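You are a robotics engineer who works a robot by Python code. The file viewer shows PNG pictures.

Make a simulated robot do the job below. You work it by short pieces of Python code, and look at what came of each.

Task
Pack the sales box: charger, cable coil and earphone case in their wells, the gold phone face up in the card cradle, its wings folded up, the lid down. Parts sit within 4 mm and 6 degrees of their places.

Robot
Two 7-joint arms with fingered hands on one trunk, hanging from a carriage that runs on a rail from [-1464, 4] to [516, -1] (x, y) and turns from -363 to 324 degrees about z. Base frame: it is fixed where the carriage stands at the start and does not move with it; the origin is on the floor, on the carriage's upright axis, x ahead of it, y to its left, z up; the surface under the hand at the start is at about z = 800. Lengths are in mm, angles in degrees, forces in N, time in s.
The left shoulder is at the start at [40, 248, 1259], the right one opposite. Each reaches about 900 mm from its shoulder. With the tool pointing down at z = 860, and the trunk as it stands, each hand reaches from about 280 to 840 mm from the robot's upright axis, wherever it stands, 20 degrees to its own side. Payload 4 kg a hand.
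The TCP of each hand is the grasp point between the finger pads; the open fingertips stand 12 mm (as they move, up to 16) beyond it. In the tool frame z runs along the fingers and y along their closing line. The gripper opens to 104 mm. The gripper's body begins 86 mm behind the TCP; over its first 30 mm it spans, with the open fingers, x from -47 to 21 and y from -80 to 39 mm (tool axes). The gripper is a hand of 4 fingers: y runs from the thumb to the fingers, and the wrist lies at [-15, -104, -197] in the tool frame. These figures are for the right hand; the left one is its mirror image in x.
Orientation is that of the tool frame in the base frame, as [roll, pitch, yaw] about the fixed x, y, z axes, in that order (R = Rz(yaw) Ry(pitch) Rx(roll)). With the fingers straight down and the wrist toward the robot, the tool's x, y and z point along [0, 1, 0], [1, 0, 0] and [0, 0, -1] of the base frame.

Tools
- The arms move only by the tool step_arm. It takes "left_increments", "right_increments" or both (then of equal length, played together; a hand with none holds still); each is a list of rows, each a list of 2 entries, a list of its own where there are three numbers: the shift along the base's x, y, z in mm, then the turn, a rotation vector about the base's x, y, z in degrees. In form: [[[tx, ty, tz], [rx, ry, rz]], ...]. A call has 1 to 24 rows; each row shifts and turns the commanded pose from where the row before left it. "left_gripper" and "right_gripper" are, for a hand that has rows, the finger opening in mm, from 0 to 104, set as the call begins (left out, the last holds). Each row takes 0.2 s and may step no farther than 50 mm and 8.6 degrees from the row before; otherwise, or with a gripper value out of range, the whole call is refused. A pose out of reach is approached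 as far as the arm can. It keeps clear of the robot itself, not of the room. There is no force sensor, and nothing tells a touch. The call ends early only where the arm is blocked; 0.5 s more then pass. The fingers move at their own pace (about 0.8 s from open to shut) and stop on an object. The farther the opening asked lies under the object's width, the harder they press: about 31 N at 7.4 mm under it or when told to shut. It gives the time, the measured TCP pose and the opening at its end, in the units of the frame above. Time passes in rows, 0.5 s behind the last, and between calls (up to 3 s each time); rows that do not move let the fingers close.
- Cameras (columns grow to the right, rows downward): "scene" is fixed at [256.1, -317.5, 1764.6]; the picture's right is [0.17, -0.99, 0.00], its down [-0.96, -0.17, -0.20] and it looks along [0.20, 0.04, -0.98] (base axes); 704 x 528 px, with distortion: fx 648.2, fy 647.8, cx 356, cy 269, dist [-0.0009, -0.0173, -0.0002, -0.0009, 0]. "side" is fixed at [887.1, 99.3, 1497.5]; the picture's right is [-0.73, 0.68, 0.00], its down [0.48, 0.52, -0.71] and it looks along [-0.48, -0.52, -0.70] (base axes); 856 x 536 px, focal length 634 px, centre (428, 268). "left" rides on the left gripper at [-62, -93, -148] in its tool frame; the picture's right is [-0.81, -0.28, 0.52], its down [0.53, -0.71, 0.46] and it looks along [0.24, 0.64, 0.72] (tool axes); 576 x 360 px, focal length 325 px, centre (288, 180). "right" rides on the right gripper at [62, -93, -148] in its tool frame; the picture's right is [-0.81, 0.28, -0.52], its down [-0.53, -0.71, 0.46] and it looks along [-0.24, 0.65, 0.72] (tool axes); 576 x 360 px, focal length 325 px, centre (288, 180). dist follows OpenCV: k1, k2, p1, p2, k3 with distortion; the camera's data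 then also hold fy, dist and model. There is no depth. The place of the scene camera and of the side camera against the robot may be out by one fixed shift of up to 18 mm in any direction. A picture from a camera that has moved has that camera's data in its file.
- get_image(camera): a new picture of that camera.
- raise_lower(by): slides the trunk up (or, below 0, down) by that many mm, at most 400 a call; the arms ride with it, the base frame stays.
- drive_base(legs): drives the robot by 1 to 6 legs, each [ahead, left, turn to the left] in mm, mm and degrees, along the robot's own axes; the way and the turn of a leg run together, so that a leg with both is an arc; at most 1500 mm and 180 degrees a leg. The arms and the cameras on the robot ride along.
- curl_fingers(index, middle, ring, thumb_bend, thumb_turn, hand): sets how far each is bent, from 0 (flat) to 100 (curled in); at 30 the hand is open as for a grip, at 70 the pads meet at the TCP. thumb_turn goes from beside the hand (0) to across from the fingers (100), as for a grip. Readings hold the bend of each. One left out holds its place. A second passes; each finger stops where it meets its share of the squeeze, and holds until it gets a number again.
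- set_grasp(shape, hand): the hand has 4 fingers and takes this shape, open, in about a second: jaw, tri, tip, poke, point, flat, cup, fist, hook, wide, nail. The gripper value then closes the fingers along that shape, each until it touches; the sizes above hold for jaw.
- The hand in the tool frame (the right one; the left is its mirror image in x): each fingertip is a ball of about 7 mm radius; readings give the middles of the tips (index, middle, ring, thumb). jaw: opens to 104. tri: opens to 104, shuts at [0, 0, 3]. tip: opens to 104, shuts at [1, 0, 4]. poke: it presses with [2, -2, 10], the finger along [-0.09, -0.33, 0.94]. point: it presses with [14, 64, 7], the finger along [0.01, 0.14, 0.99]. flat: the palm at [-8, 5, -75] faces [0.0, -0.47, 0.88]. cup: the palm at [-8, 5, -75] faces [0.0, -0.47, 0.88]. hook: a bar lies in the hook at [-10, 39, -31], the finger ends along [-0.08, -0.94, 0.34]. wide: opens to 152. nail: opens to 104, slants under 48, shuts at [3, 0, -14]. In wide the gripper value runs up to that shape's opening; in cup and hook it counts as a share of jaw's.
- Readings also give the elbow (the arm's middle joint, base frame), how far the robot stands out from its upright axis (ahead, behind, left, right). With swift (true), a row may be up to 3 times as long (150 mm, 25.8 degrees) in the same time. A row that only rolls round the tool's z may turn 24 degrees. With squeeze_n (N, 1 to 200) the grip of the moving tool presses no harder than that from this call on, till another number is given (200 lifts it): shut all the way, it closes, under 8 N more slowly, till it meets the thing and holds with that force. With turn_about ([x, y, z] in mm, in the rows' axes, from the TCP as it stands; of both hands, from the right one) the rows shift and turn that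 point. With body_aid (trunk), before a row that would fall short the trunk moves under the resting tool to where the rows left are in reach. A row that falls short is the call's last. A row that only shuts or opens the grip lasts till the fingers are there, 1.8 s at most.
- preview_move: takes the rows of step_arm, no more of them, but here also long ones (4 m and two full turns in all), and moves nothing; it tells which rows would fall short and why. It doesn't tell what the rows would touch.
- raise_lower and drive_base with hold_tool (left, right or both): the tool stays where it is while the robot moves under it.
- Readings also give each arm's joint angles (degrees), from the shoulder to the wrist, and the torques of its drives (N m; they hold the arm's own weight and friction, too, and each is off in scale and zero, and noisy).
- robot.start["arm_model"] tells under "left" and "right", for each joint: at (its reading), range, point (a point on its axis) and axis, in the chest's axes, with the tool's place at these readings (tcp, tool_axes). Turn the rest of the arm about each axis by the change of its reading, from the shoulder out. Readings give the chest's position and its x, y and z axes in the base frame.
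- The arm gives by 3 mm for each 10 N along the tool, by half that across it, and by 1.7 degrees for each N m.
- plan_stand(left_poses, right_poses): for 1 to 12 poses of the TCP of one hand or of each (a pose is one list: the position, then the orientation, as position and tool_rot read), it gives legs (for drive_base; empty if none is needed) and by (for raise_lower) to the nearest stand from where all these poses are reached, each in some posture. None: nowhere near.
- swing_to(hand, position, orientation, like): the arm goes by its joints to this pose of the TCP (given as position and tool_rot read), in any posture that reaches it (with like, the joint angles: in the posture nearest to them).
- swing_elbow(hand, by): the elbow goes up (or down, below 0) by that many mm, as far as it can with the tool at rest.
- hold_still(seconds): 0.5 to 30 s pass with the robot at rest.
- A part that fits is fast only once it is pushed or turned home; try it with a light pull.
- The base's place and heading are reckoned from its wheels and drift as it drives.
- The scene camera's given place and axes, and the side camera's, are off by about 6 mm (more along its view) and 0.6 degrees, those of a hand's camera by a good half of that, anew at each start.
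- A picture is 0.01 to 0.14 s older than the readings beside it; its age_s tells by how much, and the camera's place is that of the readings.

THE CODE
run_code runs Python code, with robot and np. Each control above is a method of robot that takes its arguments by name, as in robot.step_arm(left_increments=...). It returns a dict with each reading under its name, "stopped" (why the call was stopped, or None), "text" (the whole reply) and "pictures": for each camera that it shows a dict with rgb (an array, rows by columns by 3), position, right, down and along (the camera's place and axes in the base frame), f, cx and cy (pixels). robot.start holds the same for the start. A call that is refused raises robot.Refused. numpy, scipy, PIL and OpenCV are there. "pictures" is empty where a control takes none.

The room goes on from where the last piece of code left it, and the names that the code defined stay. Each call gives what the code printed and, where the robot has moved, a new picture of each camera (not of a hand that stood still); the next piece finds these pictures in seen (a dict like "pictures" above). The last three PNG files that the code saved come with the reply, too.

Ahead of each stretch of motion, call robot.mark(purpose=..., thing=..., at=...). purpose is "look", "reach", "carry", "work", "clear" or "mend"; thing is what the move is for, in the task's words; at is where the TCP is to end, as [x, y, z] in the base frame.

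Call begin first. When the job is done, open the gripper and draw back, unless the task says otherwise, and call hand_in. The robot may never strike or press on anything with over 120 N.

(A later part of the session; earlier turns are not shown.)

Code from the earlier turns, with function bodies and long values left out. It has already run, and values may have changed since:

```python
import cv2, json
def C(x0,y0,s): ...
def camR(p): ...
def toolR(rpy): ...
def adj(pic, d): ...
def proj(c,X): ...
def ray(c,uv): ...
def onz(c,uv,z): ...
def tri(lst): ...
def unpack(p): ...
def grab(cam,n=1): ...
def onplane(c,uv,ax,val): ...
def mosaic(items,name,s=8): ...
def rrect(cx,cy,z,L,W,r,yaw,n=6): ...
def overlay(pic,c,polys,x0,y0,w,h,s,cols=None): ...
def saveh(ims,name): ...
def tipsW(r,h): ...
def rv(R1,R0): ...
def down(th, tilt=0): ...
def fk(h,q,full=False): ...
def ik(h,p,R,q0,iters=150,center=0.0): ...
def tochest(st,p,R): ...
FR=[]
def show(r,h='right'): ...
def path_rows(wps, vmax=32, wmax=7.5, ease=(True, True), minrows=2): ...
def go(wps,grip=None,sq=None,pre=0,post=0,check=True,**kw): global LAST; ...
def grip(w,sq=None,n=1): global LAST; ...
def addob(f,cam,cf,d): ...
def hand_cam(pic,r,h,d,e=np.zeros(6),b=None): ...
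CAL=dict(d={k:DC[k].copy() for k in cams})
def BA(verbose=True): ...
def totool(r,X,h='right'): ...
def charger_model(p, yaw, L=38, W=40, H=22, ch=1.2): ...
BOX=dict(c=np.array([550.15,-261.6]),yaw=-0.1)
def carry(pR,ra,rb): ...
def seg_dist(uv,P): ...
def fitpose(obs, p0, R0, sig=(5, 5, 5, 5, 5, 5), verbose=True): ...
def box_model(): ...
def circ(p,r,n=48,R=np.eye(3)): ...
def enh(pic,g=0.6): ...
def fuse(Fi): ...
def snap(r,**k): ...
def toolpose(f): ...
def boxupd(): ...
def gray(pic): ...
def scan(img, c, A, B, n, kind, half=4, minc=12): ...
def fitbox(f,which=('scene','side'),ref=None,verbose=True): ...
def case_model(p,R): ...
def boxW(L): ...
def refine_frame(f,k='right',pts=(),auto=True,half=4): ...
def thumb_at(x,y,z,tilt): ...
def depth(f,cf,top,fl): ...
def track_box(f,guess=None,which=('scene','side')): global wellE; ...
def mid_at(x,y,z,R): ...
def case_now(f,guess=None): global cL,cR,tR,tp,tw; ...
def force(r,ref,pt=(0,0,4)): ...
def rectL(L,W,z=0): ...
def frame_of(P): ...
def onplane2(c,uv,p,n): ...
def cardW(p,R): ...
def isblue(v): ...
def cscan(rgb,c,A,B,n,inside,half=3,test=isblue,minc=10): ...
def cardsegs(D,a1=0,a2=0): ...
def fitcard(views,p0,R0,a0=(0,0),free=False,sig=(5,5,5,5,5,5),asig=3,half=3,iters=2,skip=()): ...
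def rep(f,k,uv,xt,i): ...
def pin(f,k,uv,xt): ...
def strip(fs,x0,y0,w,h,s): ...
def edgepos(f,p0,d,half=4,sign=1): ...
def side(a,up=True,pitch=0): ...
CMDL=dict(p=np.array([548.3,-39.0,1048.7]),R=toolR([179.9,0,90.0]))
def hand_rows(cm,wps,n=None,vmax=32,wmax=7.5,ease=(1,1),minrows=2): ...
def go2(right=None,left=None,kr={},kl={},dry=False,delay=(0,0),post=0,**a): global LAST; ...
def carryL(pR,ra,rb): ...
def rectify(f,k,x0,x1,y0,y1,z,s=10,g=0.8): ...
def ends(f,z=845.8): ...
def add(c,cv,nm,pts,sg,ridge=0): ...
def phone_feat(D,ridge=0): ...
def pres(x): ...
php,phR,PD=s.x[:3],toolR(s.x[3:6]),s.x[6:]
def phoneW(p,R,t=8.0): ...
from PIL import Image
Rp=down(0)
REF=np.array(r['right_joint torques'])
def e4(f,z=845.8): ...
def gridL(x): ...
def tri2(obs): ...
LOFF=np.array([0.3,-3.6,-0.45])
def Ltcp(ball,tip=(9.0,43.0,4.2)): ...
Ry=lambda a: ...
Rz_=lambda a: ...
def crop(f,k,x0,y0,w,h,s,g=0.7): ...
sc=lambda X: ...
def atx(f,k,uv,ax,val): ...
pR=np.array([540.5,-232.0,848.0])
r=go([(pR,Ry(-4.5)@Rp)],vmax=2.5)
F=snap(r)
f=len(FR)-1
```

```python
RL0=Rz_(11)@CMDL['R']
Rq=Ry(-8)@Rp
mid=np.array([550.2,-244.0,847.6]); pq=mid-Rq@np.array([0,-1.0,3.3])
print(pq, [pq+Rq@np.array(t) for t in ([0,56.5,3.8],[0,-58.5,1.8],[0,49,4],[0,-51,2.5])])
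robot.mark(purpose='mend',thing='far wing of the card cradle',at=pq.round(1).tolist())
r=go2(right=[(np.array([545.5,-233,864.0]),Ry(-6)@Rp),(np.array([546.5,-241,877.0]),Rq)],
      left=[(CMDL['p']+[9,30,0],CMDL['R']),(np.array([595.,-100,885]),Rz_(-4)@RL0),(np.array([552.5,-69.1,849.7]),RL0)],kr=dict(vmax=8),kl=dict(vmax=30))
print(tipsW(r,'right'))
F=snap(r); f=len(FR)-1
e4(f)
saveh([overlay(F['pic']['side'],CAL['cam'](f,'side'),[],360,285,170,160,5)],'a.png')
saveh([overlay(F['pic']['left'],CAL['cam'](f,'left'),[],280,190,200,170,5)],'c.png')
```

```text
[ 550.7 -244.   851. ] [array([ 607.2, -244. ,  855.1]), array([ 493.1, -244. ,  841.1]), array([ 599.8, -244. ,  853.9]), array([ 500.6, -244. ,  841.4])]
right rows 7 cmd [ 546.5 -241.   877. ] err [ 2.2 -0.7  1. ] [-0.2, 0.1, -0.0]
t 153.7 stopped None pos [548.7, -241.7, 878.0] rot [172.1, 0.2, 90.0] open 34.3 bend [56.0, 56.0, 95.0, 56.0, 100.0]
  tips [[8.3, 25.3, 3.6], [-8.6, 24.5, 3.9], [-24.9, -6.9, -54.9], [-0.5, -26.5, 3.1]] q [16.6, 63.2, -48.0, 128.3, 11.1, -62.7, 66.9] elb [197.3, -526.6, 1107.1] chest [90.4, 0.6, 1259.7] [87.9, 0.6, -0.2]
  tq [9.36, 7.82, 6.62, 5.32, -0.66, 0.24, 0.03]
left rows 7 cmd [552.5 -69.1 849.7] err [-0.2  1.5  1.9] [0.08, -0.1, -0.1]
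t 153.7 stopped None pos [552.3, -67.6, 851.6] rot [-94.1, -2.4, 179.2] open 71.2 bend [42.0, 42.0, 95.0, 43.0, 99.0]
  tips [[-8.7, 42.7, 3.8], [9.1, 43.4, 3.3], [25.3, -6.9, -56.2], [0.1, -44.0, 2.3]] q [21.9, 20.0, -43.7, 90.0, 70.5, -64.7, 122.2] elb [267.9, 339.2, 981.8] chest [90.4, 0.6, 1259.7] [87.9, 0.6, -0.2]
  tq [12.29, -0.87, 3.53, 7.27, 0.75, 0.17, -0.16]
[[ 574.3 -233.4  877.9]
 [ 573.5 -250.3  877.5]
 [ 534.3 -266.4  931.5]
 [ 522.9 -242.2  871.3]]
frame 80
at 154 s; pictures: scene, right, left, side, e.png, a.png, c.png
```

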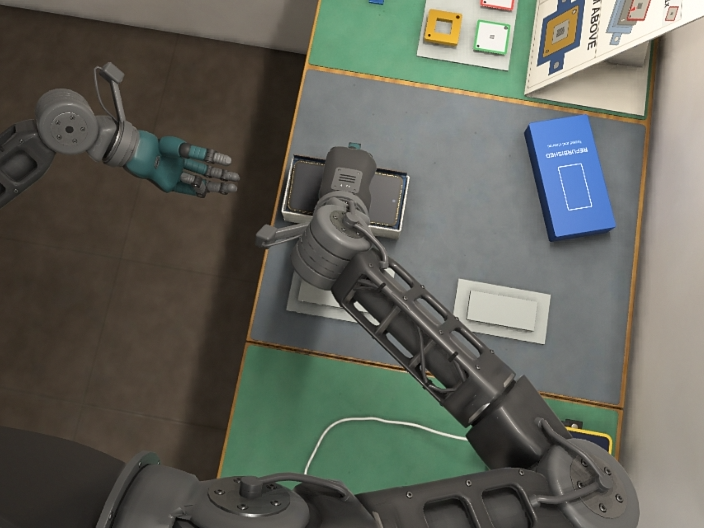

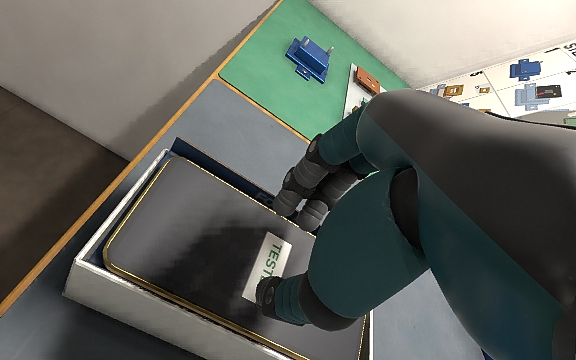

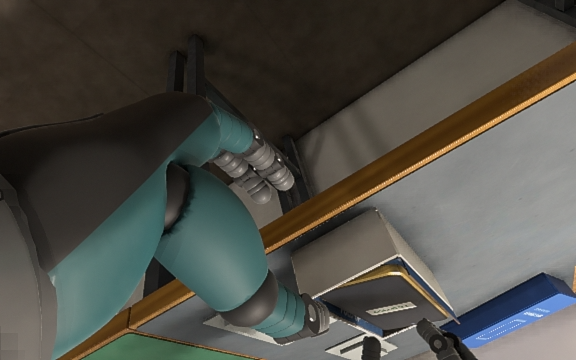

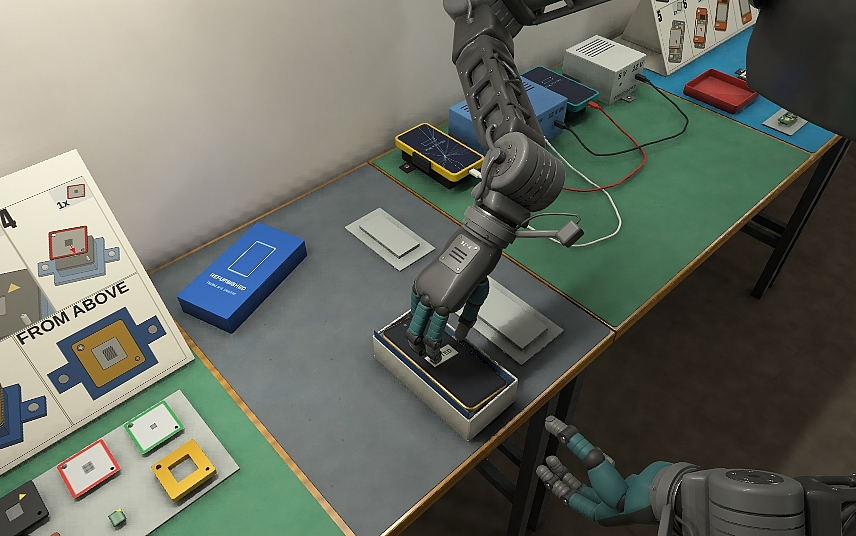

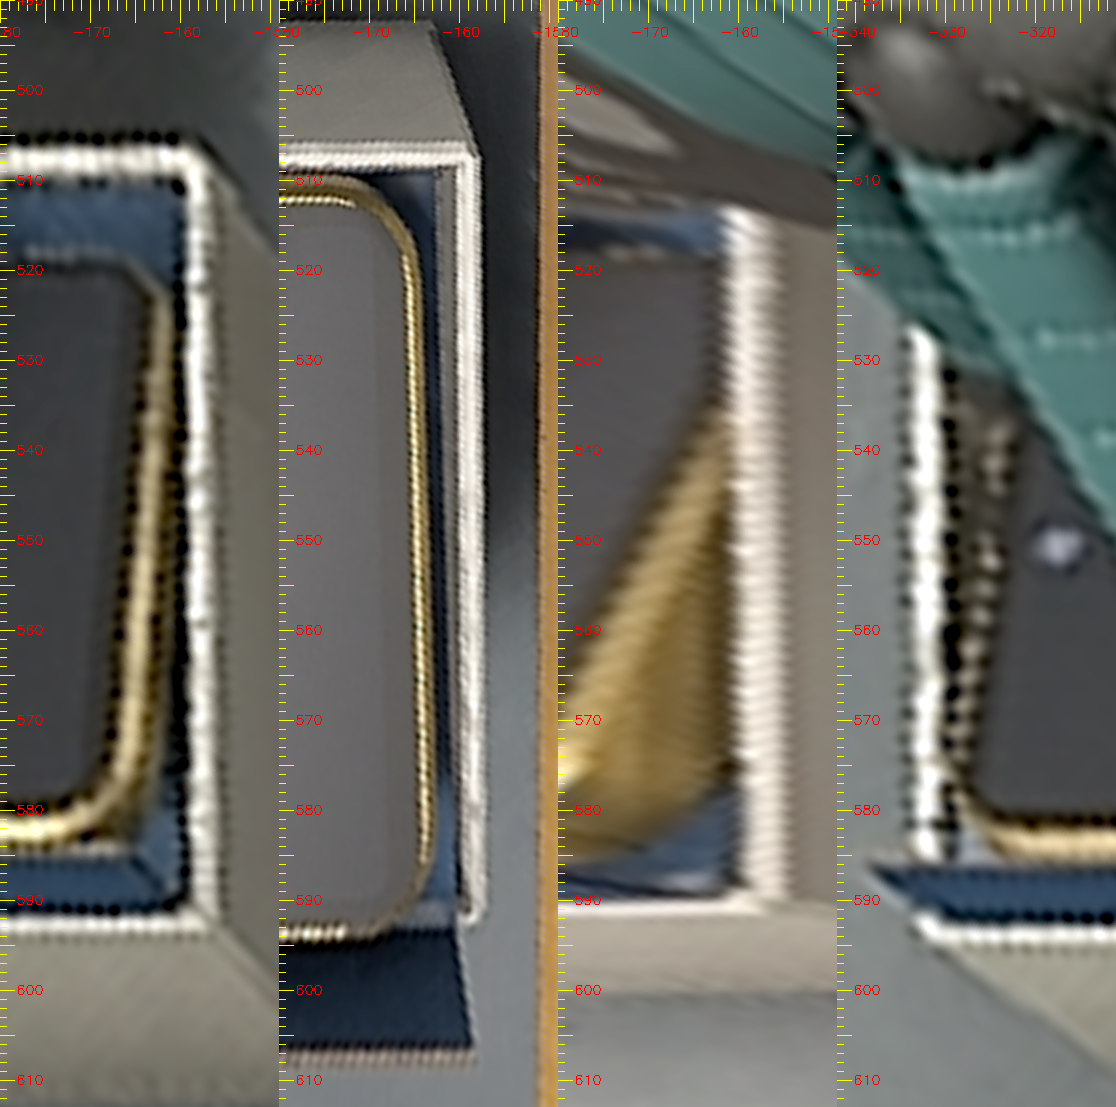

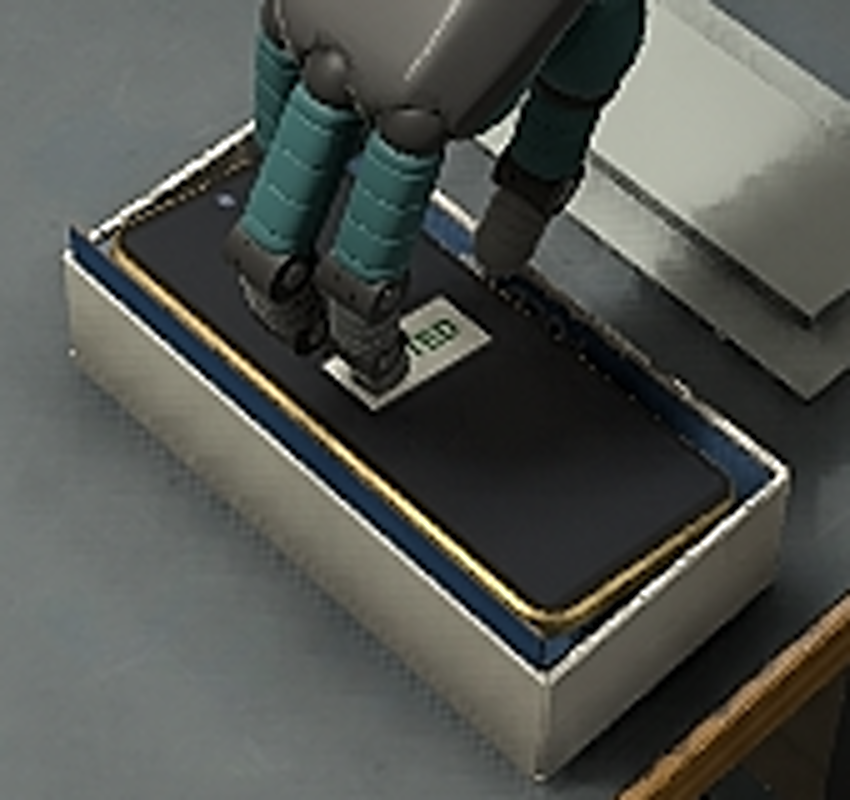

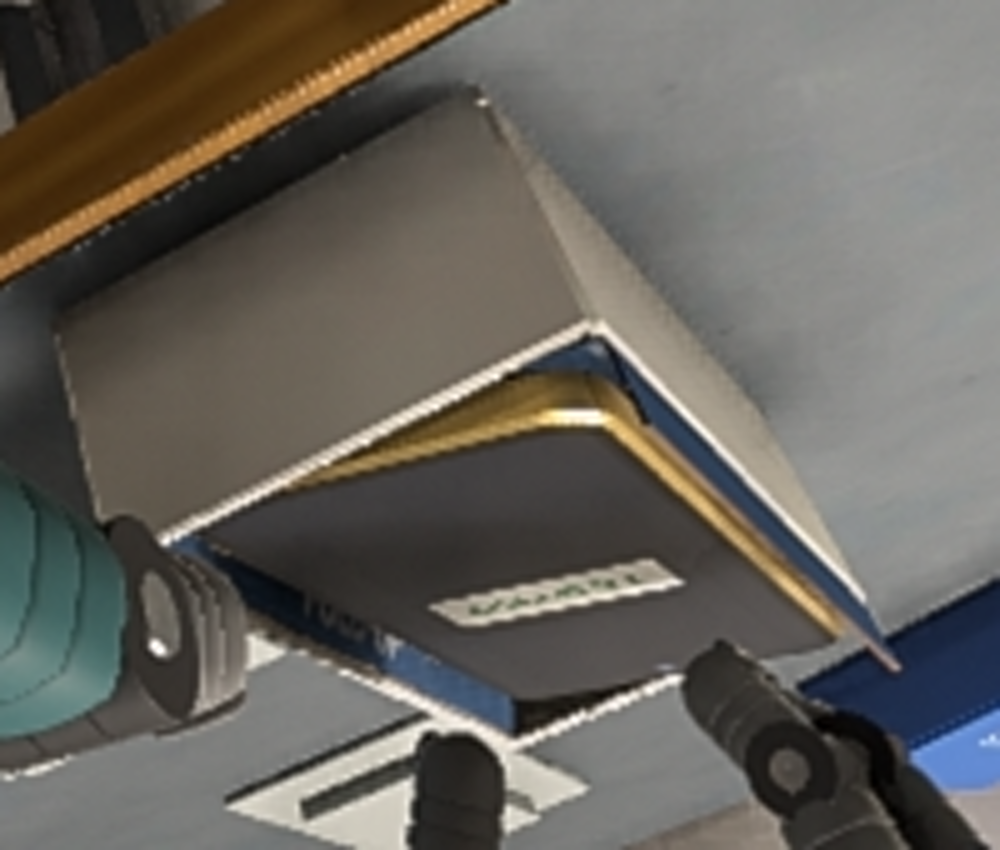

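```python
track_box(80); print(BOX)
mid=np.array([549.8,-244.0,847.6]); pq=mid-Rq@np.array([0,-1.0,3.3])-np.array([1.3,-0.8,0.6])
r=go([(np.array([547.8,-242.5,872.0]),Rq),(pq,Rq)],grip=100,pre=2,vmax=9)
print(tipsW(r,'right'))
F=snap(r); f=len(FR)-1
saveh([overlay(F['pic']['side'],CAL['cam'](f,'side'),[t[None] for t in tipsW(r,'right')],360,285,170,160,5)],'a.png')
saveh([overlay(F['pic']['left'],CAL['cam'](f,'left'),[],300,190,200,170,5)],'c.png')
```

```text
pose [550.23, -245.18, 845.18] [-0.0, 0.01, 0.46] sd [0.09, 0.06, 0.01, 0.01, 0.01, 0.08] rms 3.15
{'c': array([ 550.3, -245.2]), 'yaw': 0.48979075180101805, 'z': np.float64(845.192699648401)}
rows 7 cmd [ 549.  -243.2  850.4] err [0.5 0.1 0.8] [-0.2, 0.1, -0.0]
t 156.4 stopped None pos [549.5, -243.1, 851.2] rot [172.1, 0.2, 90.0] open 96.6 bend [31.0, 32.0, 95.0, 34.0, 97.0]
  tips [[9.8, 55.6, 3.9], [-8.4, 56.4, 4.1], [-24.9, -6.9, -54.9], [0.1, -58.0, 2.2]] q [14.8, 61.5, -49.1, 124.9, 7.8, -59.8, 67.6] elb [195.0, -520.1, 1099.3] chest [90.2, 0.7, 1259.7] [87.9, 0.5, -0.2]
  tq [8.89, 7.76, 6.58, 5.32, -0.69, 0.32, 0.08]
[[ 605.1 -233.3  854.9]
 [ 605.9 -251.5  854.9]
 [ 535.1 -267.8  904.7]
 [ 492.4 -243.   841. ]]
frame 81
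at 156 s; pictures: scene, right, side, a.png, c.png
```

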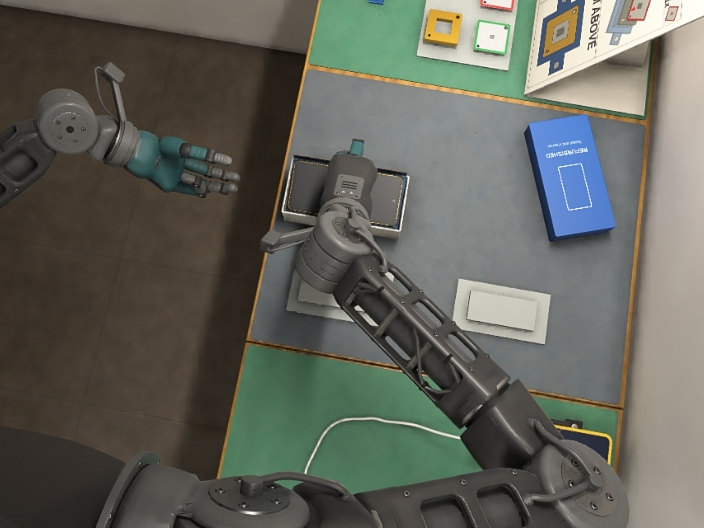

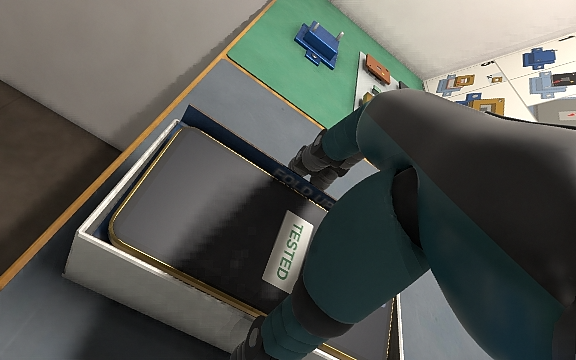

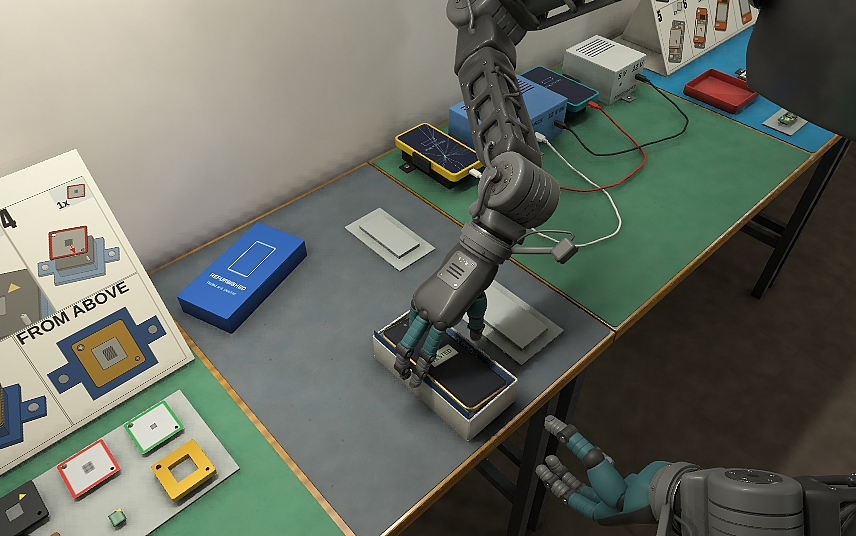

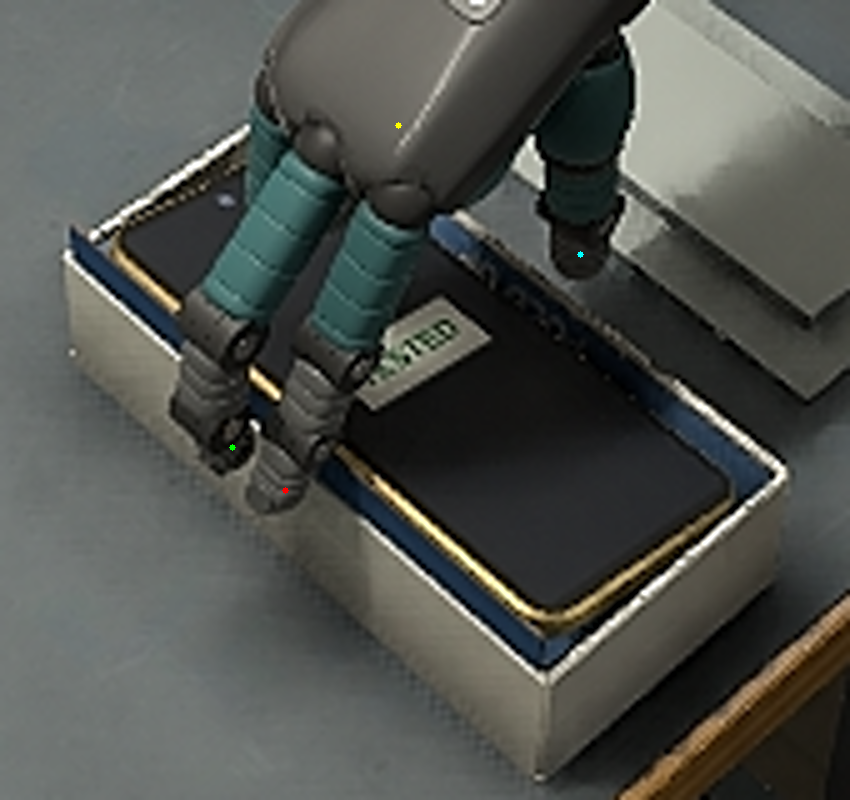

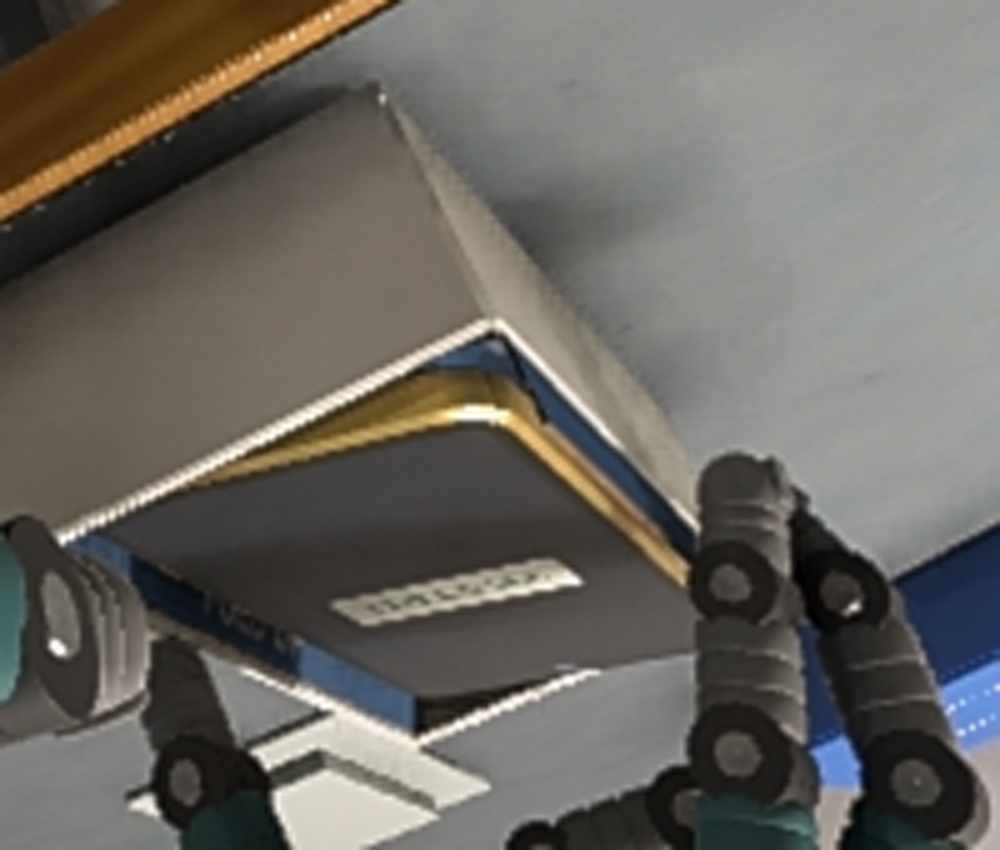

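```python
robot.mark(purpose='work',thing='far wing of the card cradle',at=pq.round(1).tolist())
r=grip(76,sq=8)
print(tipsW(r,'right'))
F=snap(r); f=len(FR)-1
e4(f)
saveh([overlay(F['pic']['side'],CAL['cam'](f,'side'),[t[None] for t in tipsW(r,'right')],360,285,170,160,5)],'a.png')
saveh([overlay(F['pic']['left'],CAL['cam'](f,'left'),[],300,190,200,170,5)],'c.png')
```

```text
t 158.2 stopped None pos [549.2, -243.1, 851.2] rot [172.0, 0.2, 90.0] open 72.5 bend [43.0, 43.0, 98.0, 42.0, 99.0]
  tips [[9.6, 42.1, 4.1], [-9.0, 42.4, 3.5], [-24.3, -6.8, -59.8], [0.4, -42.9, 2.5]] q [14.7, 61.6, -49.0, 124.9, 7.8, -59.8, 67.7] elb [195.3, -520.9, 1097.0] chest [90.1, 0.7, 1259.7] [87.9, 0.5, -0.2]
  tq [9.49, 7.69, 6.83, 5.07, -0.64, 0.36, -0.01]
  err [0.2 0.1 0.8]
[[ 591.5 -233.5  853. ]
 [ 591.7 -252.1  853.7]
 [ 534.1 -267.2  909.6]
 [ 507.1 -242.7  842.8]]
frame 82
at 158 s; pictures: scene, right, side, e.png, a.png, c.png
```

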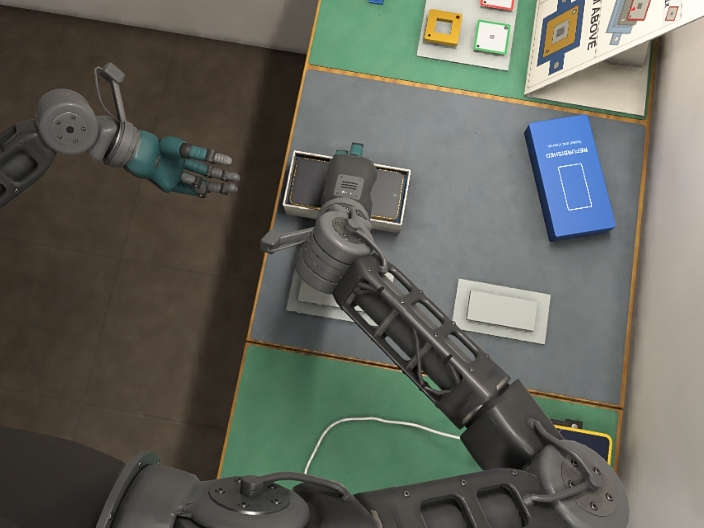

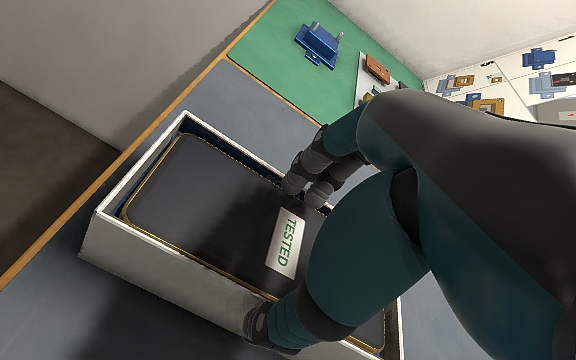

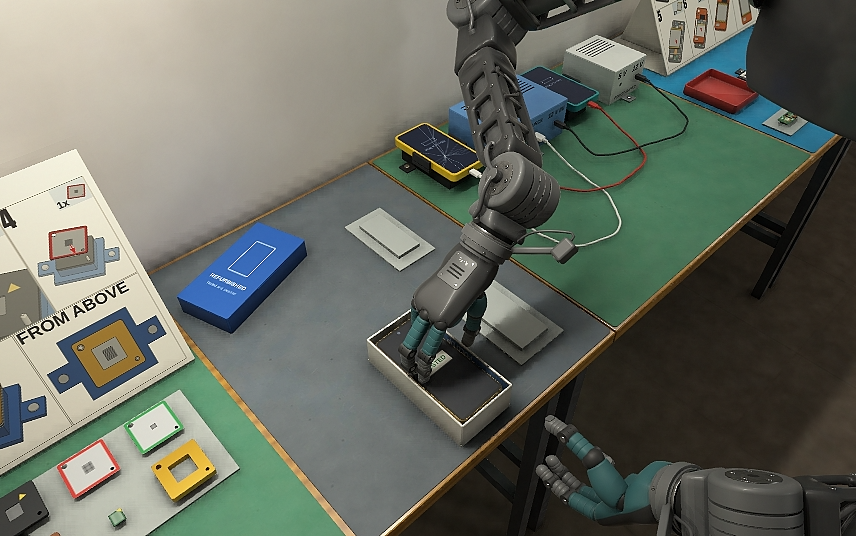

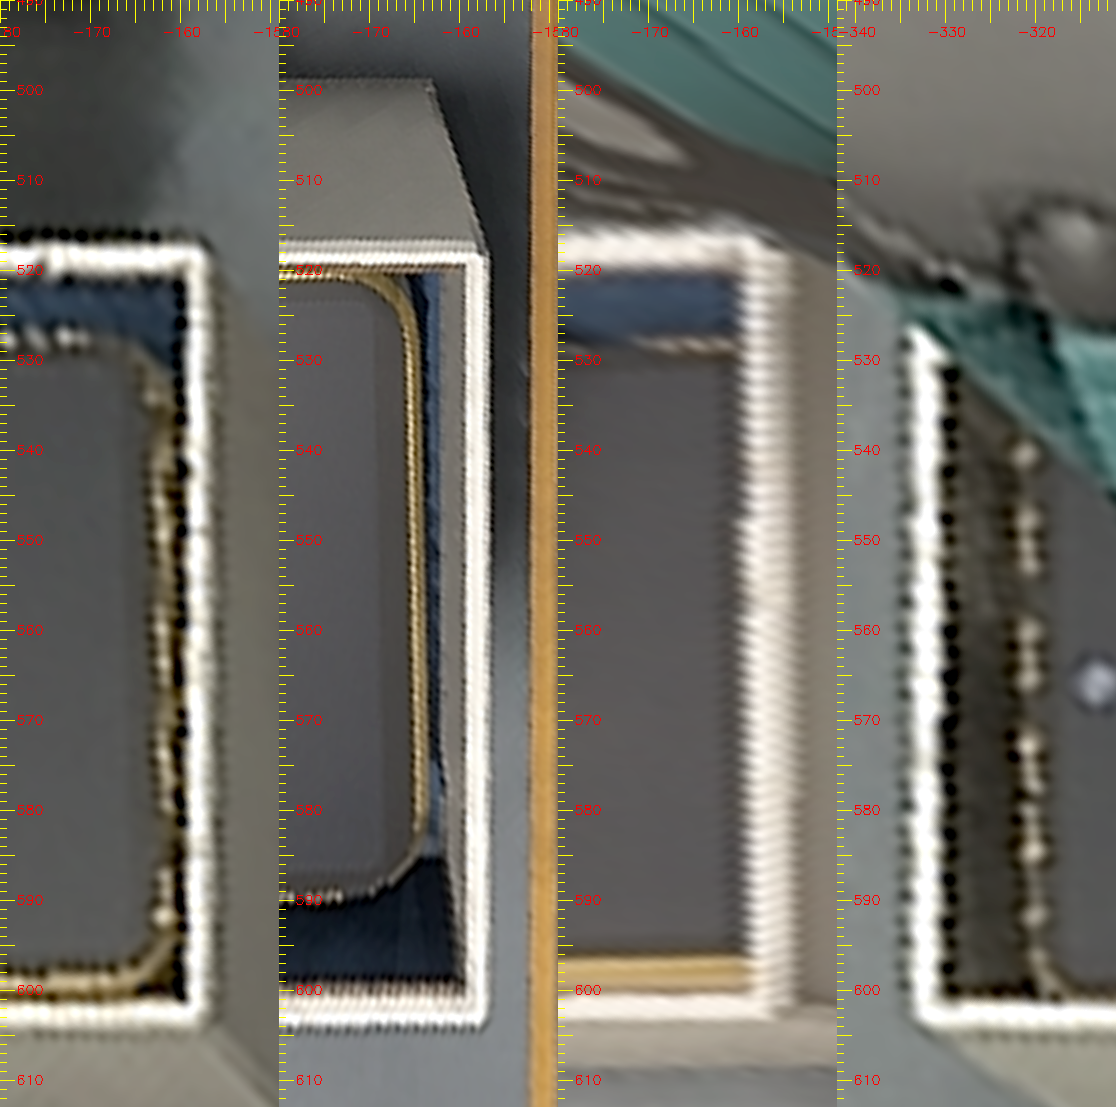

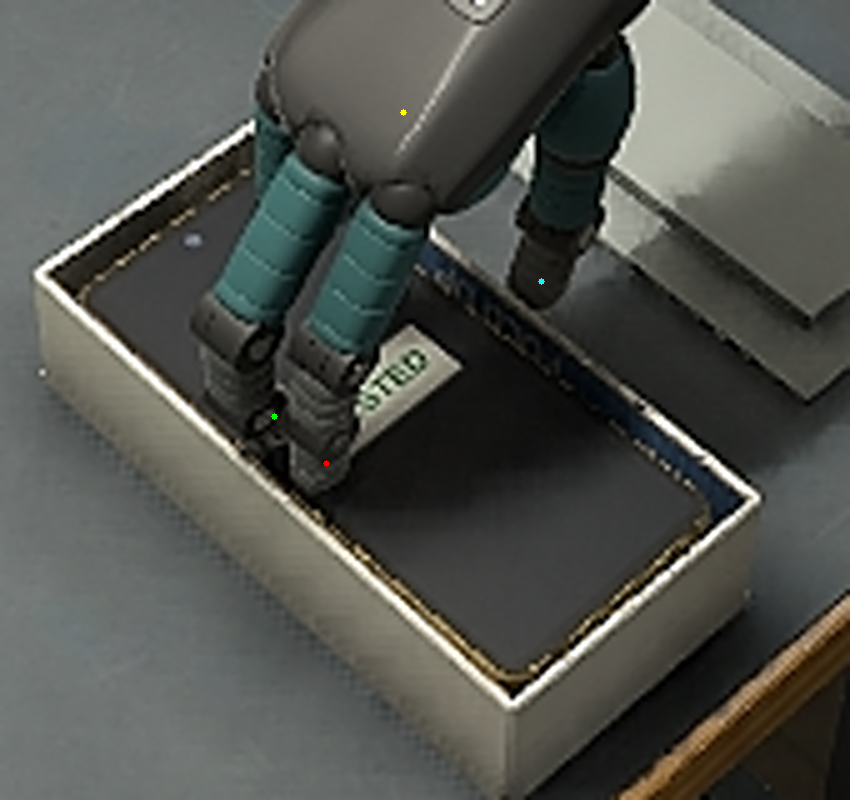

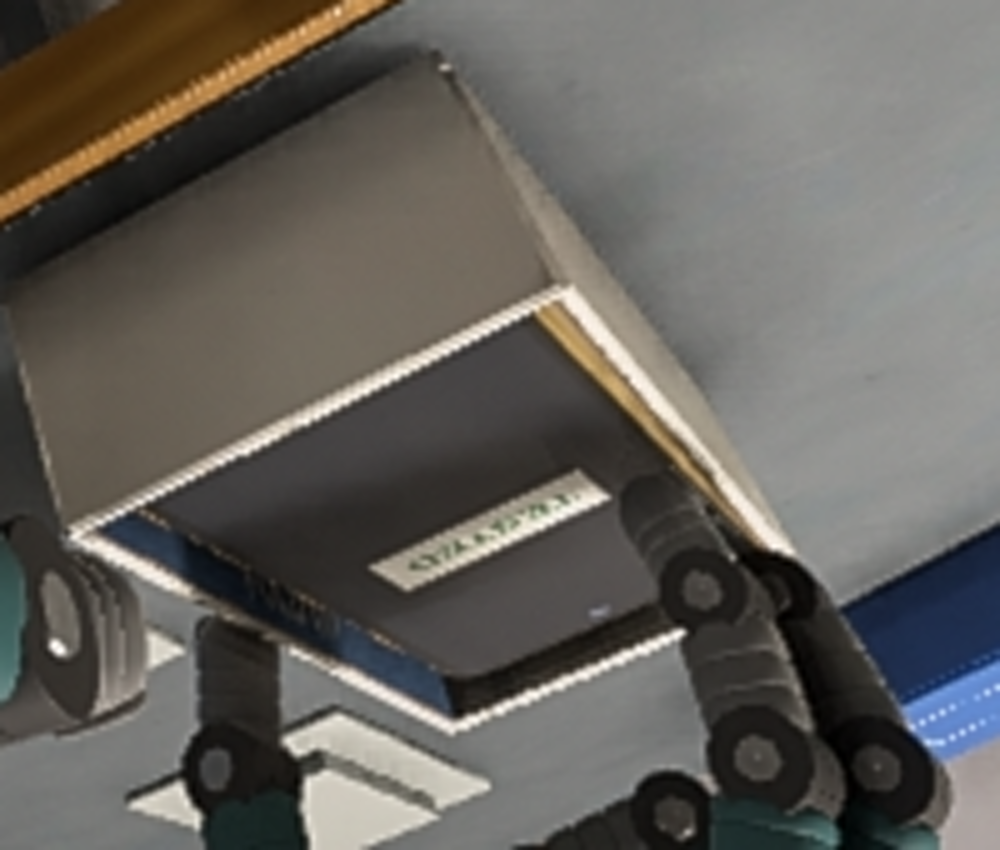

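```python
f=82
f=82
track_box(f,guess=np.array([10.3,0.2])); BOX['yaw']=BOX['yaw']; track_box(f); print(BOX)
def fitphone(f,p0,R0,cams=('side','scene','right'),half=3):
    p,R=p0,R0
    for it in range(3):
        obs=[]; ft=phone_feat(PD,1)
        for k in cams:
            c=CAL['cam'](f,k); rgb=FR[f]['pic'][k]['rgb'].astype(float); g=(rgb[...,0]+rgb[...,1])/2-rgb[...,2]*0.9
            for nm in 'LRTB':
                A,B=np.array(ft[nm])@R.T+p; A,B=A*.88+B*.12,A*.12+B*.88
                for X,uv in scan(g*2,c,A,B,24,'ridge',half if k!='right' else half+2,10): obs.append((c,ft[nm],uv,1.0 if k=='right' else .5))
        p,R=fitpose(obs,p0,R0,sig=(3,3,2,2,2,2),verbose=it==2)
    return p,R
p0=np.array([560.0,-244.3,838.0]); R0=Rz_(-89.5)
pp,RR=fitphone(f,p0,R0)
F=FR[f]
Image.fromarray(overlay(F['pic']['side'],CAL['cam'](f,'side'),[phoneW(pp,RR)[i] for i in(0,2)],360,295,170,160,6)).save('a.png')
Image.fromarray(overlay(F['pic']['right'],CAL['cam'](f,'right'),[phoneW(pp,RR)[i] for i in(0,2)],60,80,380,280,3)).save('b.png')
Image.fromarray(overlay(F['pic']['scene'],CAL['cam'](f,'scene'),[phoneW(pp,RR)[i] for i in(0,2)],270,135,150,110,7)).save('c.png')
```

```text
pose [560.37, -245.3, 845.19] [-0.0, 0.0, 0.03] sd [0.05, 0.05, 0.01, 0.01, 0.01, 0.05] rms 0.89
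pose [560.38, -245.3, 845.19] [-0.0, 0.0, 0.03] sd [0.05, 0.05, 0.01, 0.01, 0.01, 0.05] rms 0.9
{'c': array([ 560.5, -245.3]), 'yaw': 0.057551754659228294, 'z': np.float64(845.192699648401)}
pose [561.87, -244.32, 839.7] [-0.29, -0.24, -88.46] sd [0.12, 0.07, 0.13, 0.12, 0.25, 0.13] rms 1.23
at 158 s; pictures: a.png, b.png, c.png
```

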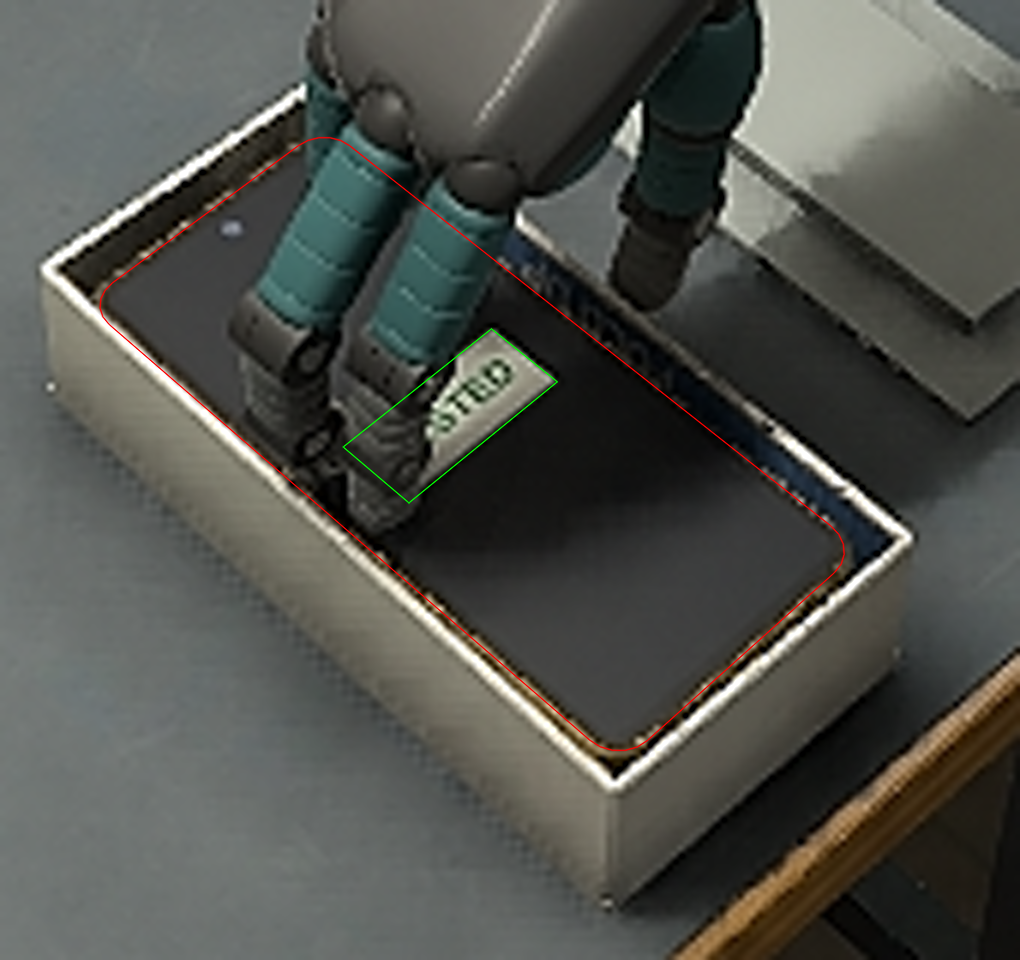

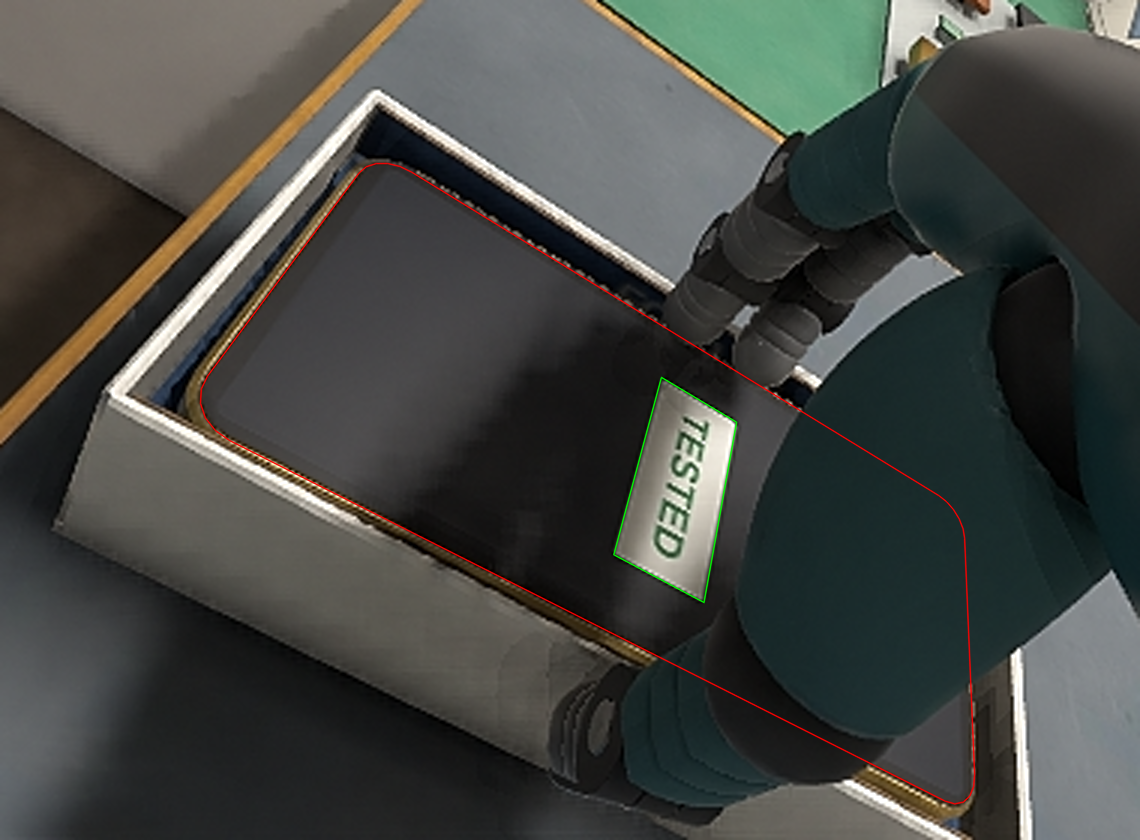

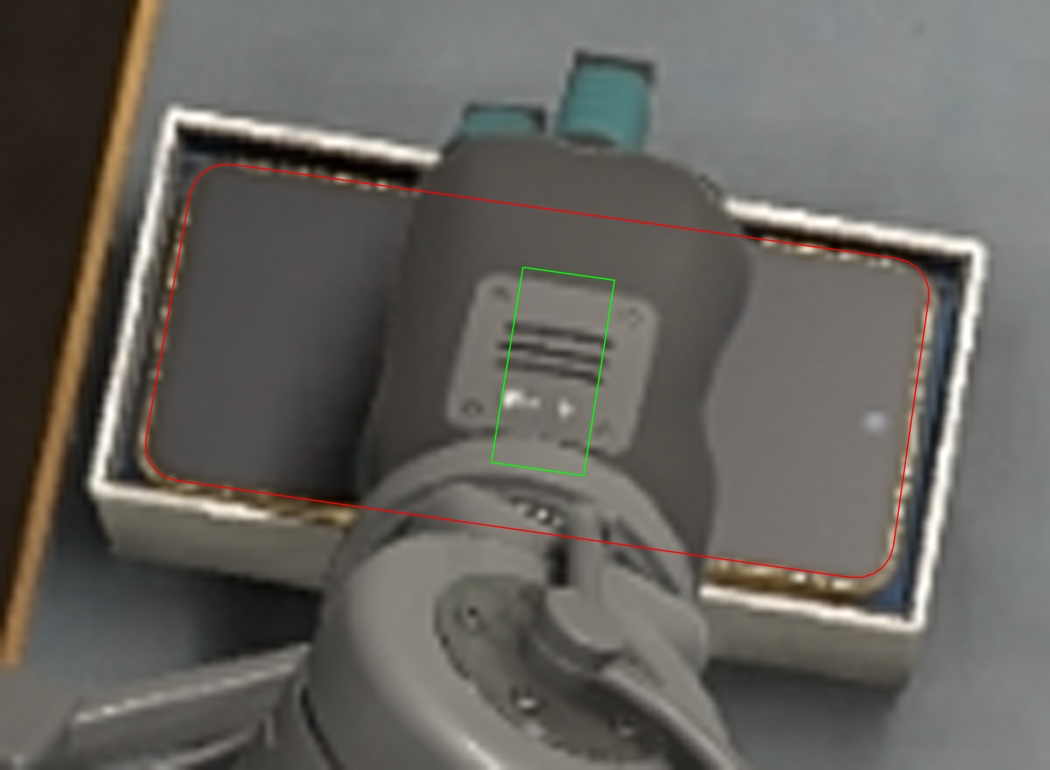

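```python
LD=np.array([180.8,90.5,32.9])
def lidsegs(D=None):
    D=LD if D is None else D
    L,W,H=D[0]/2,D[1]/2,D[2]
    c=[np.array(v,float) for v in ([L,W,0],[L,-W,0],[-L,-W,0],[-L,W,0])]; dz=np.array([0,0,-H])
    S={}
    for i in range(4):
        S['t%d'%i]=(c[i],c[(i+1)%4]); S['b%d'%i]=(c[i]+dz,c[(i+1)%4]+dz); S['v%d'%i]=(c[i],c[i]+dz)
    return S
def lidW(p,R,D=None): return [np.array(v)@R.T+p for v in lidsegs(D).values()]
lp=np.array([644.3,-573,832.7]); lR=Rz_(19.6)
f=82;F=FR[f]
a=overlay(F['pic']['side'],CAL['cam'](f,'side'),lidW(lp,lR),170,215,145,125,7,cols=[(255,255,0)])
b=overlay(F['pic']['scene'],CAL['cam'](f,'scene'),lidW(lp,lR),515,105,110,145,7,cols=[(255,255,0)])
Image.fromarray(a).save('a.png');Image.fromarray(b).save('b.png')
Rg=Rz_(-70.4)@Ry(-7)@Rp
yl=Rz_(-70.4)@np.array([1.,0,0])
pg=lp+yl*52.0+[0,0,-4.3]-Rg@np.array([0,52.8,4.0])
print(pg,[ ((pg+Rg@np.array(t)-lp)@yl,(pg+Rg@np.array(t))[2]) for t in([0,59,3.5],[0,-60.5,1.8],[0,-54.8,2.3])])
wps=[(np.array([550.,-246,885]),Rq),(np.array([590.,-400,915]),Rz_(-33)@Ry(-7.5)@Rp),(pg+[-6,25,55],Rz_(-66)@Ry(-7)@Rp),(pg+[0,0,28],Rg)]
rows,P,Rr=path_rows(wps,vmax=38); print(len(rows)); print(robot.preview_move(right_increments=rows)['text'])
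```

```text
[ 644.  -572.2  825.9] [(np.float64(58.09285146847363), np.float64(829.6518630049327)), (np.float64(-60.72359153645306), np.float64(816.7758049258077)), (np.float64(-55.00514380039495), np.float64(816.9741871073965))]
13
every row is in reach
right fingertips at the last pose, as now bent (base frame): [[667.0, -611.0, 856.0], [651.0, -617.0, 856.0], [616.0, -568.0, 911.0], [629.0, -531.0, 846.0]]
at 158 s; pictures: scene, side, a.png, b.png
```

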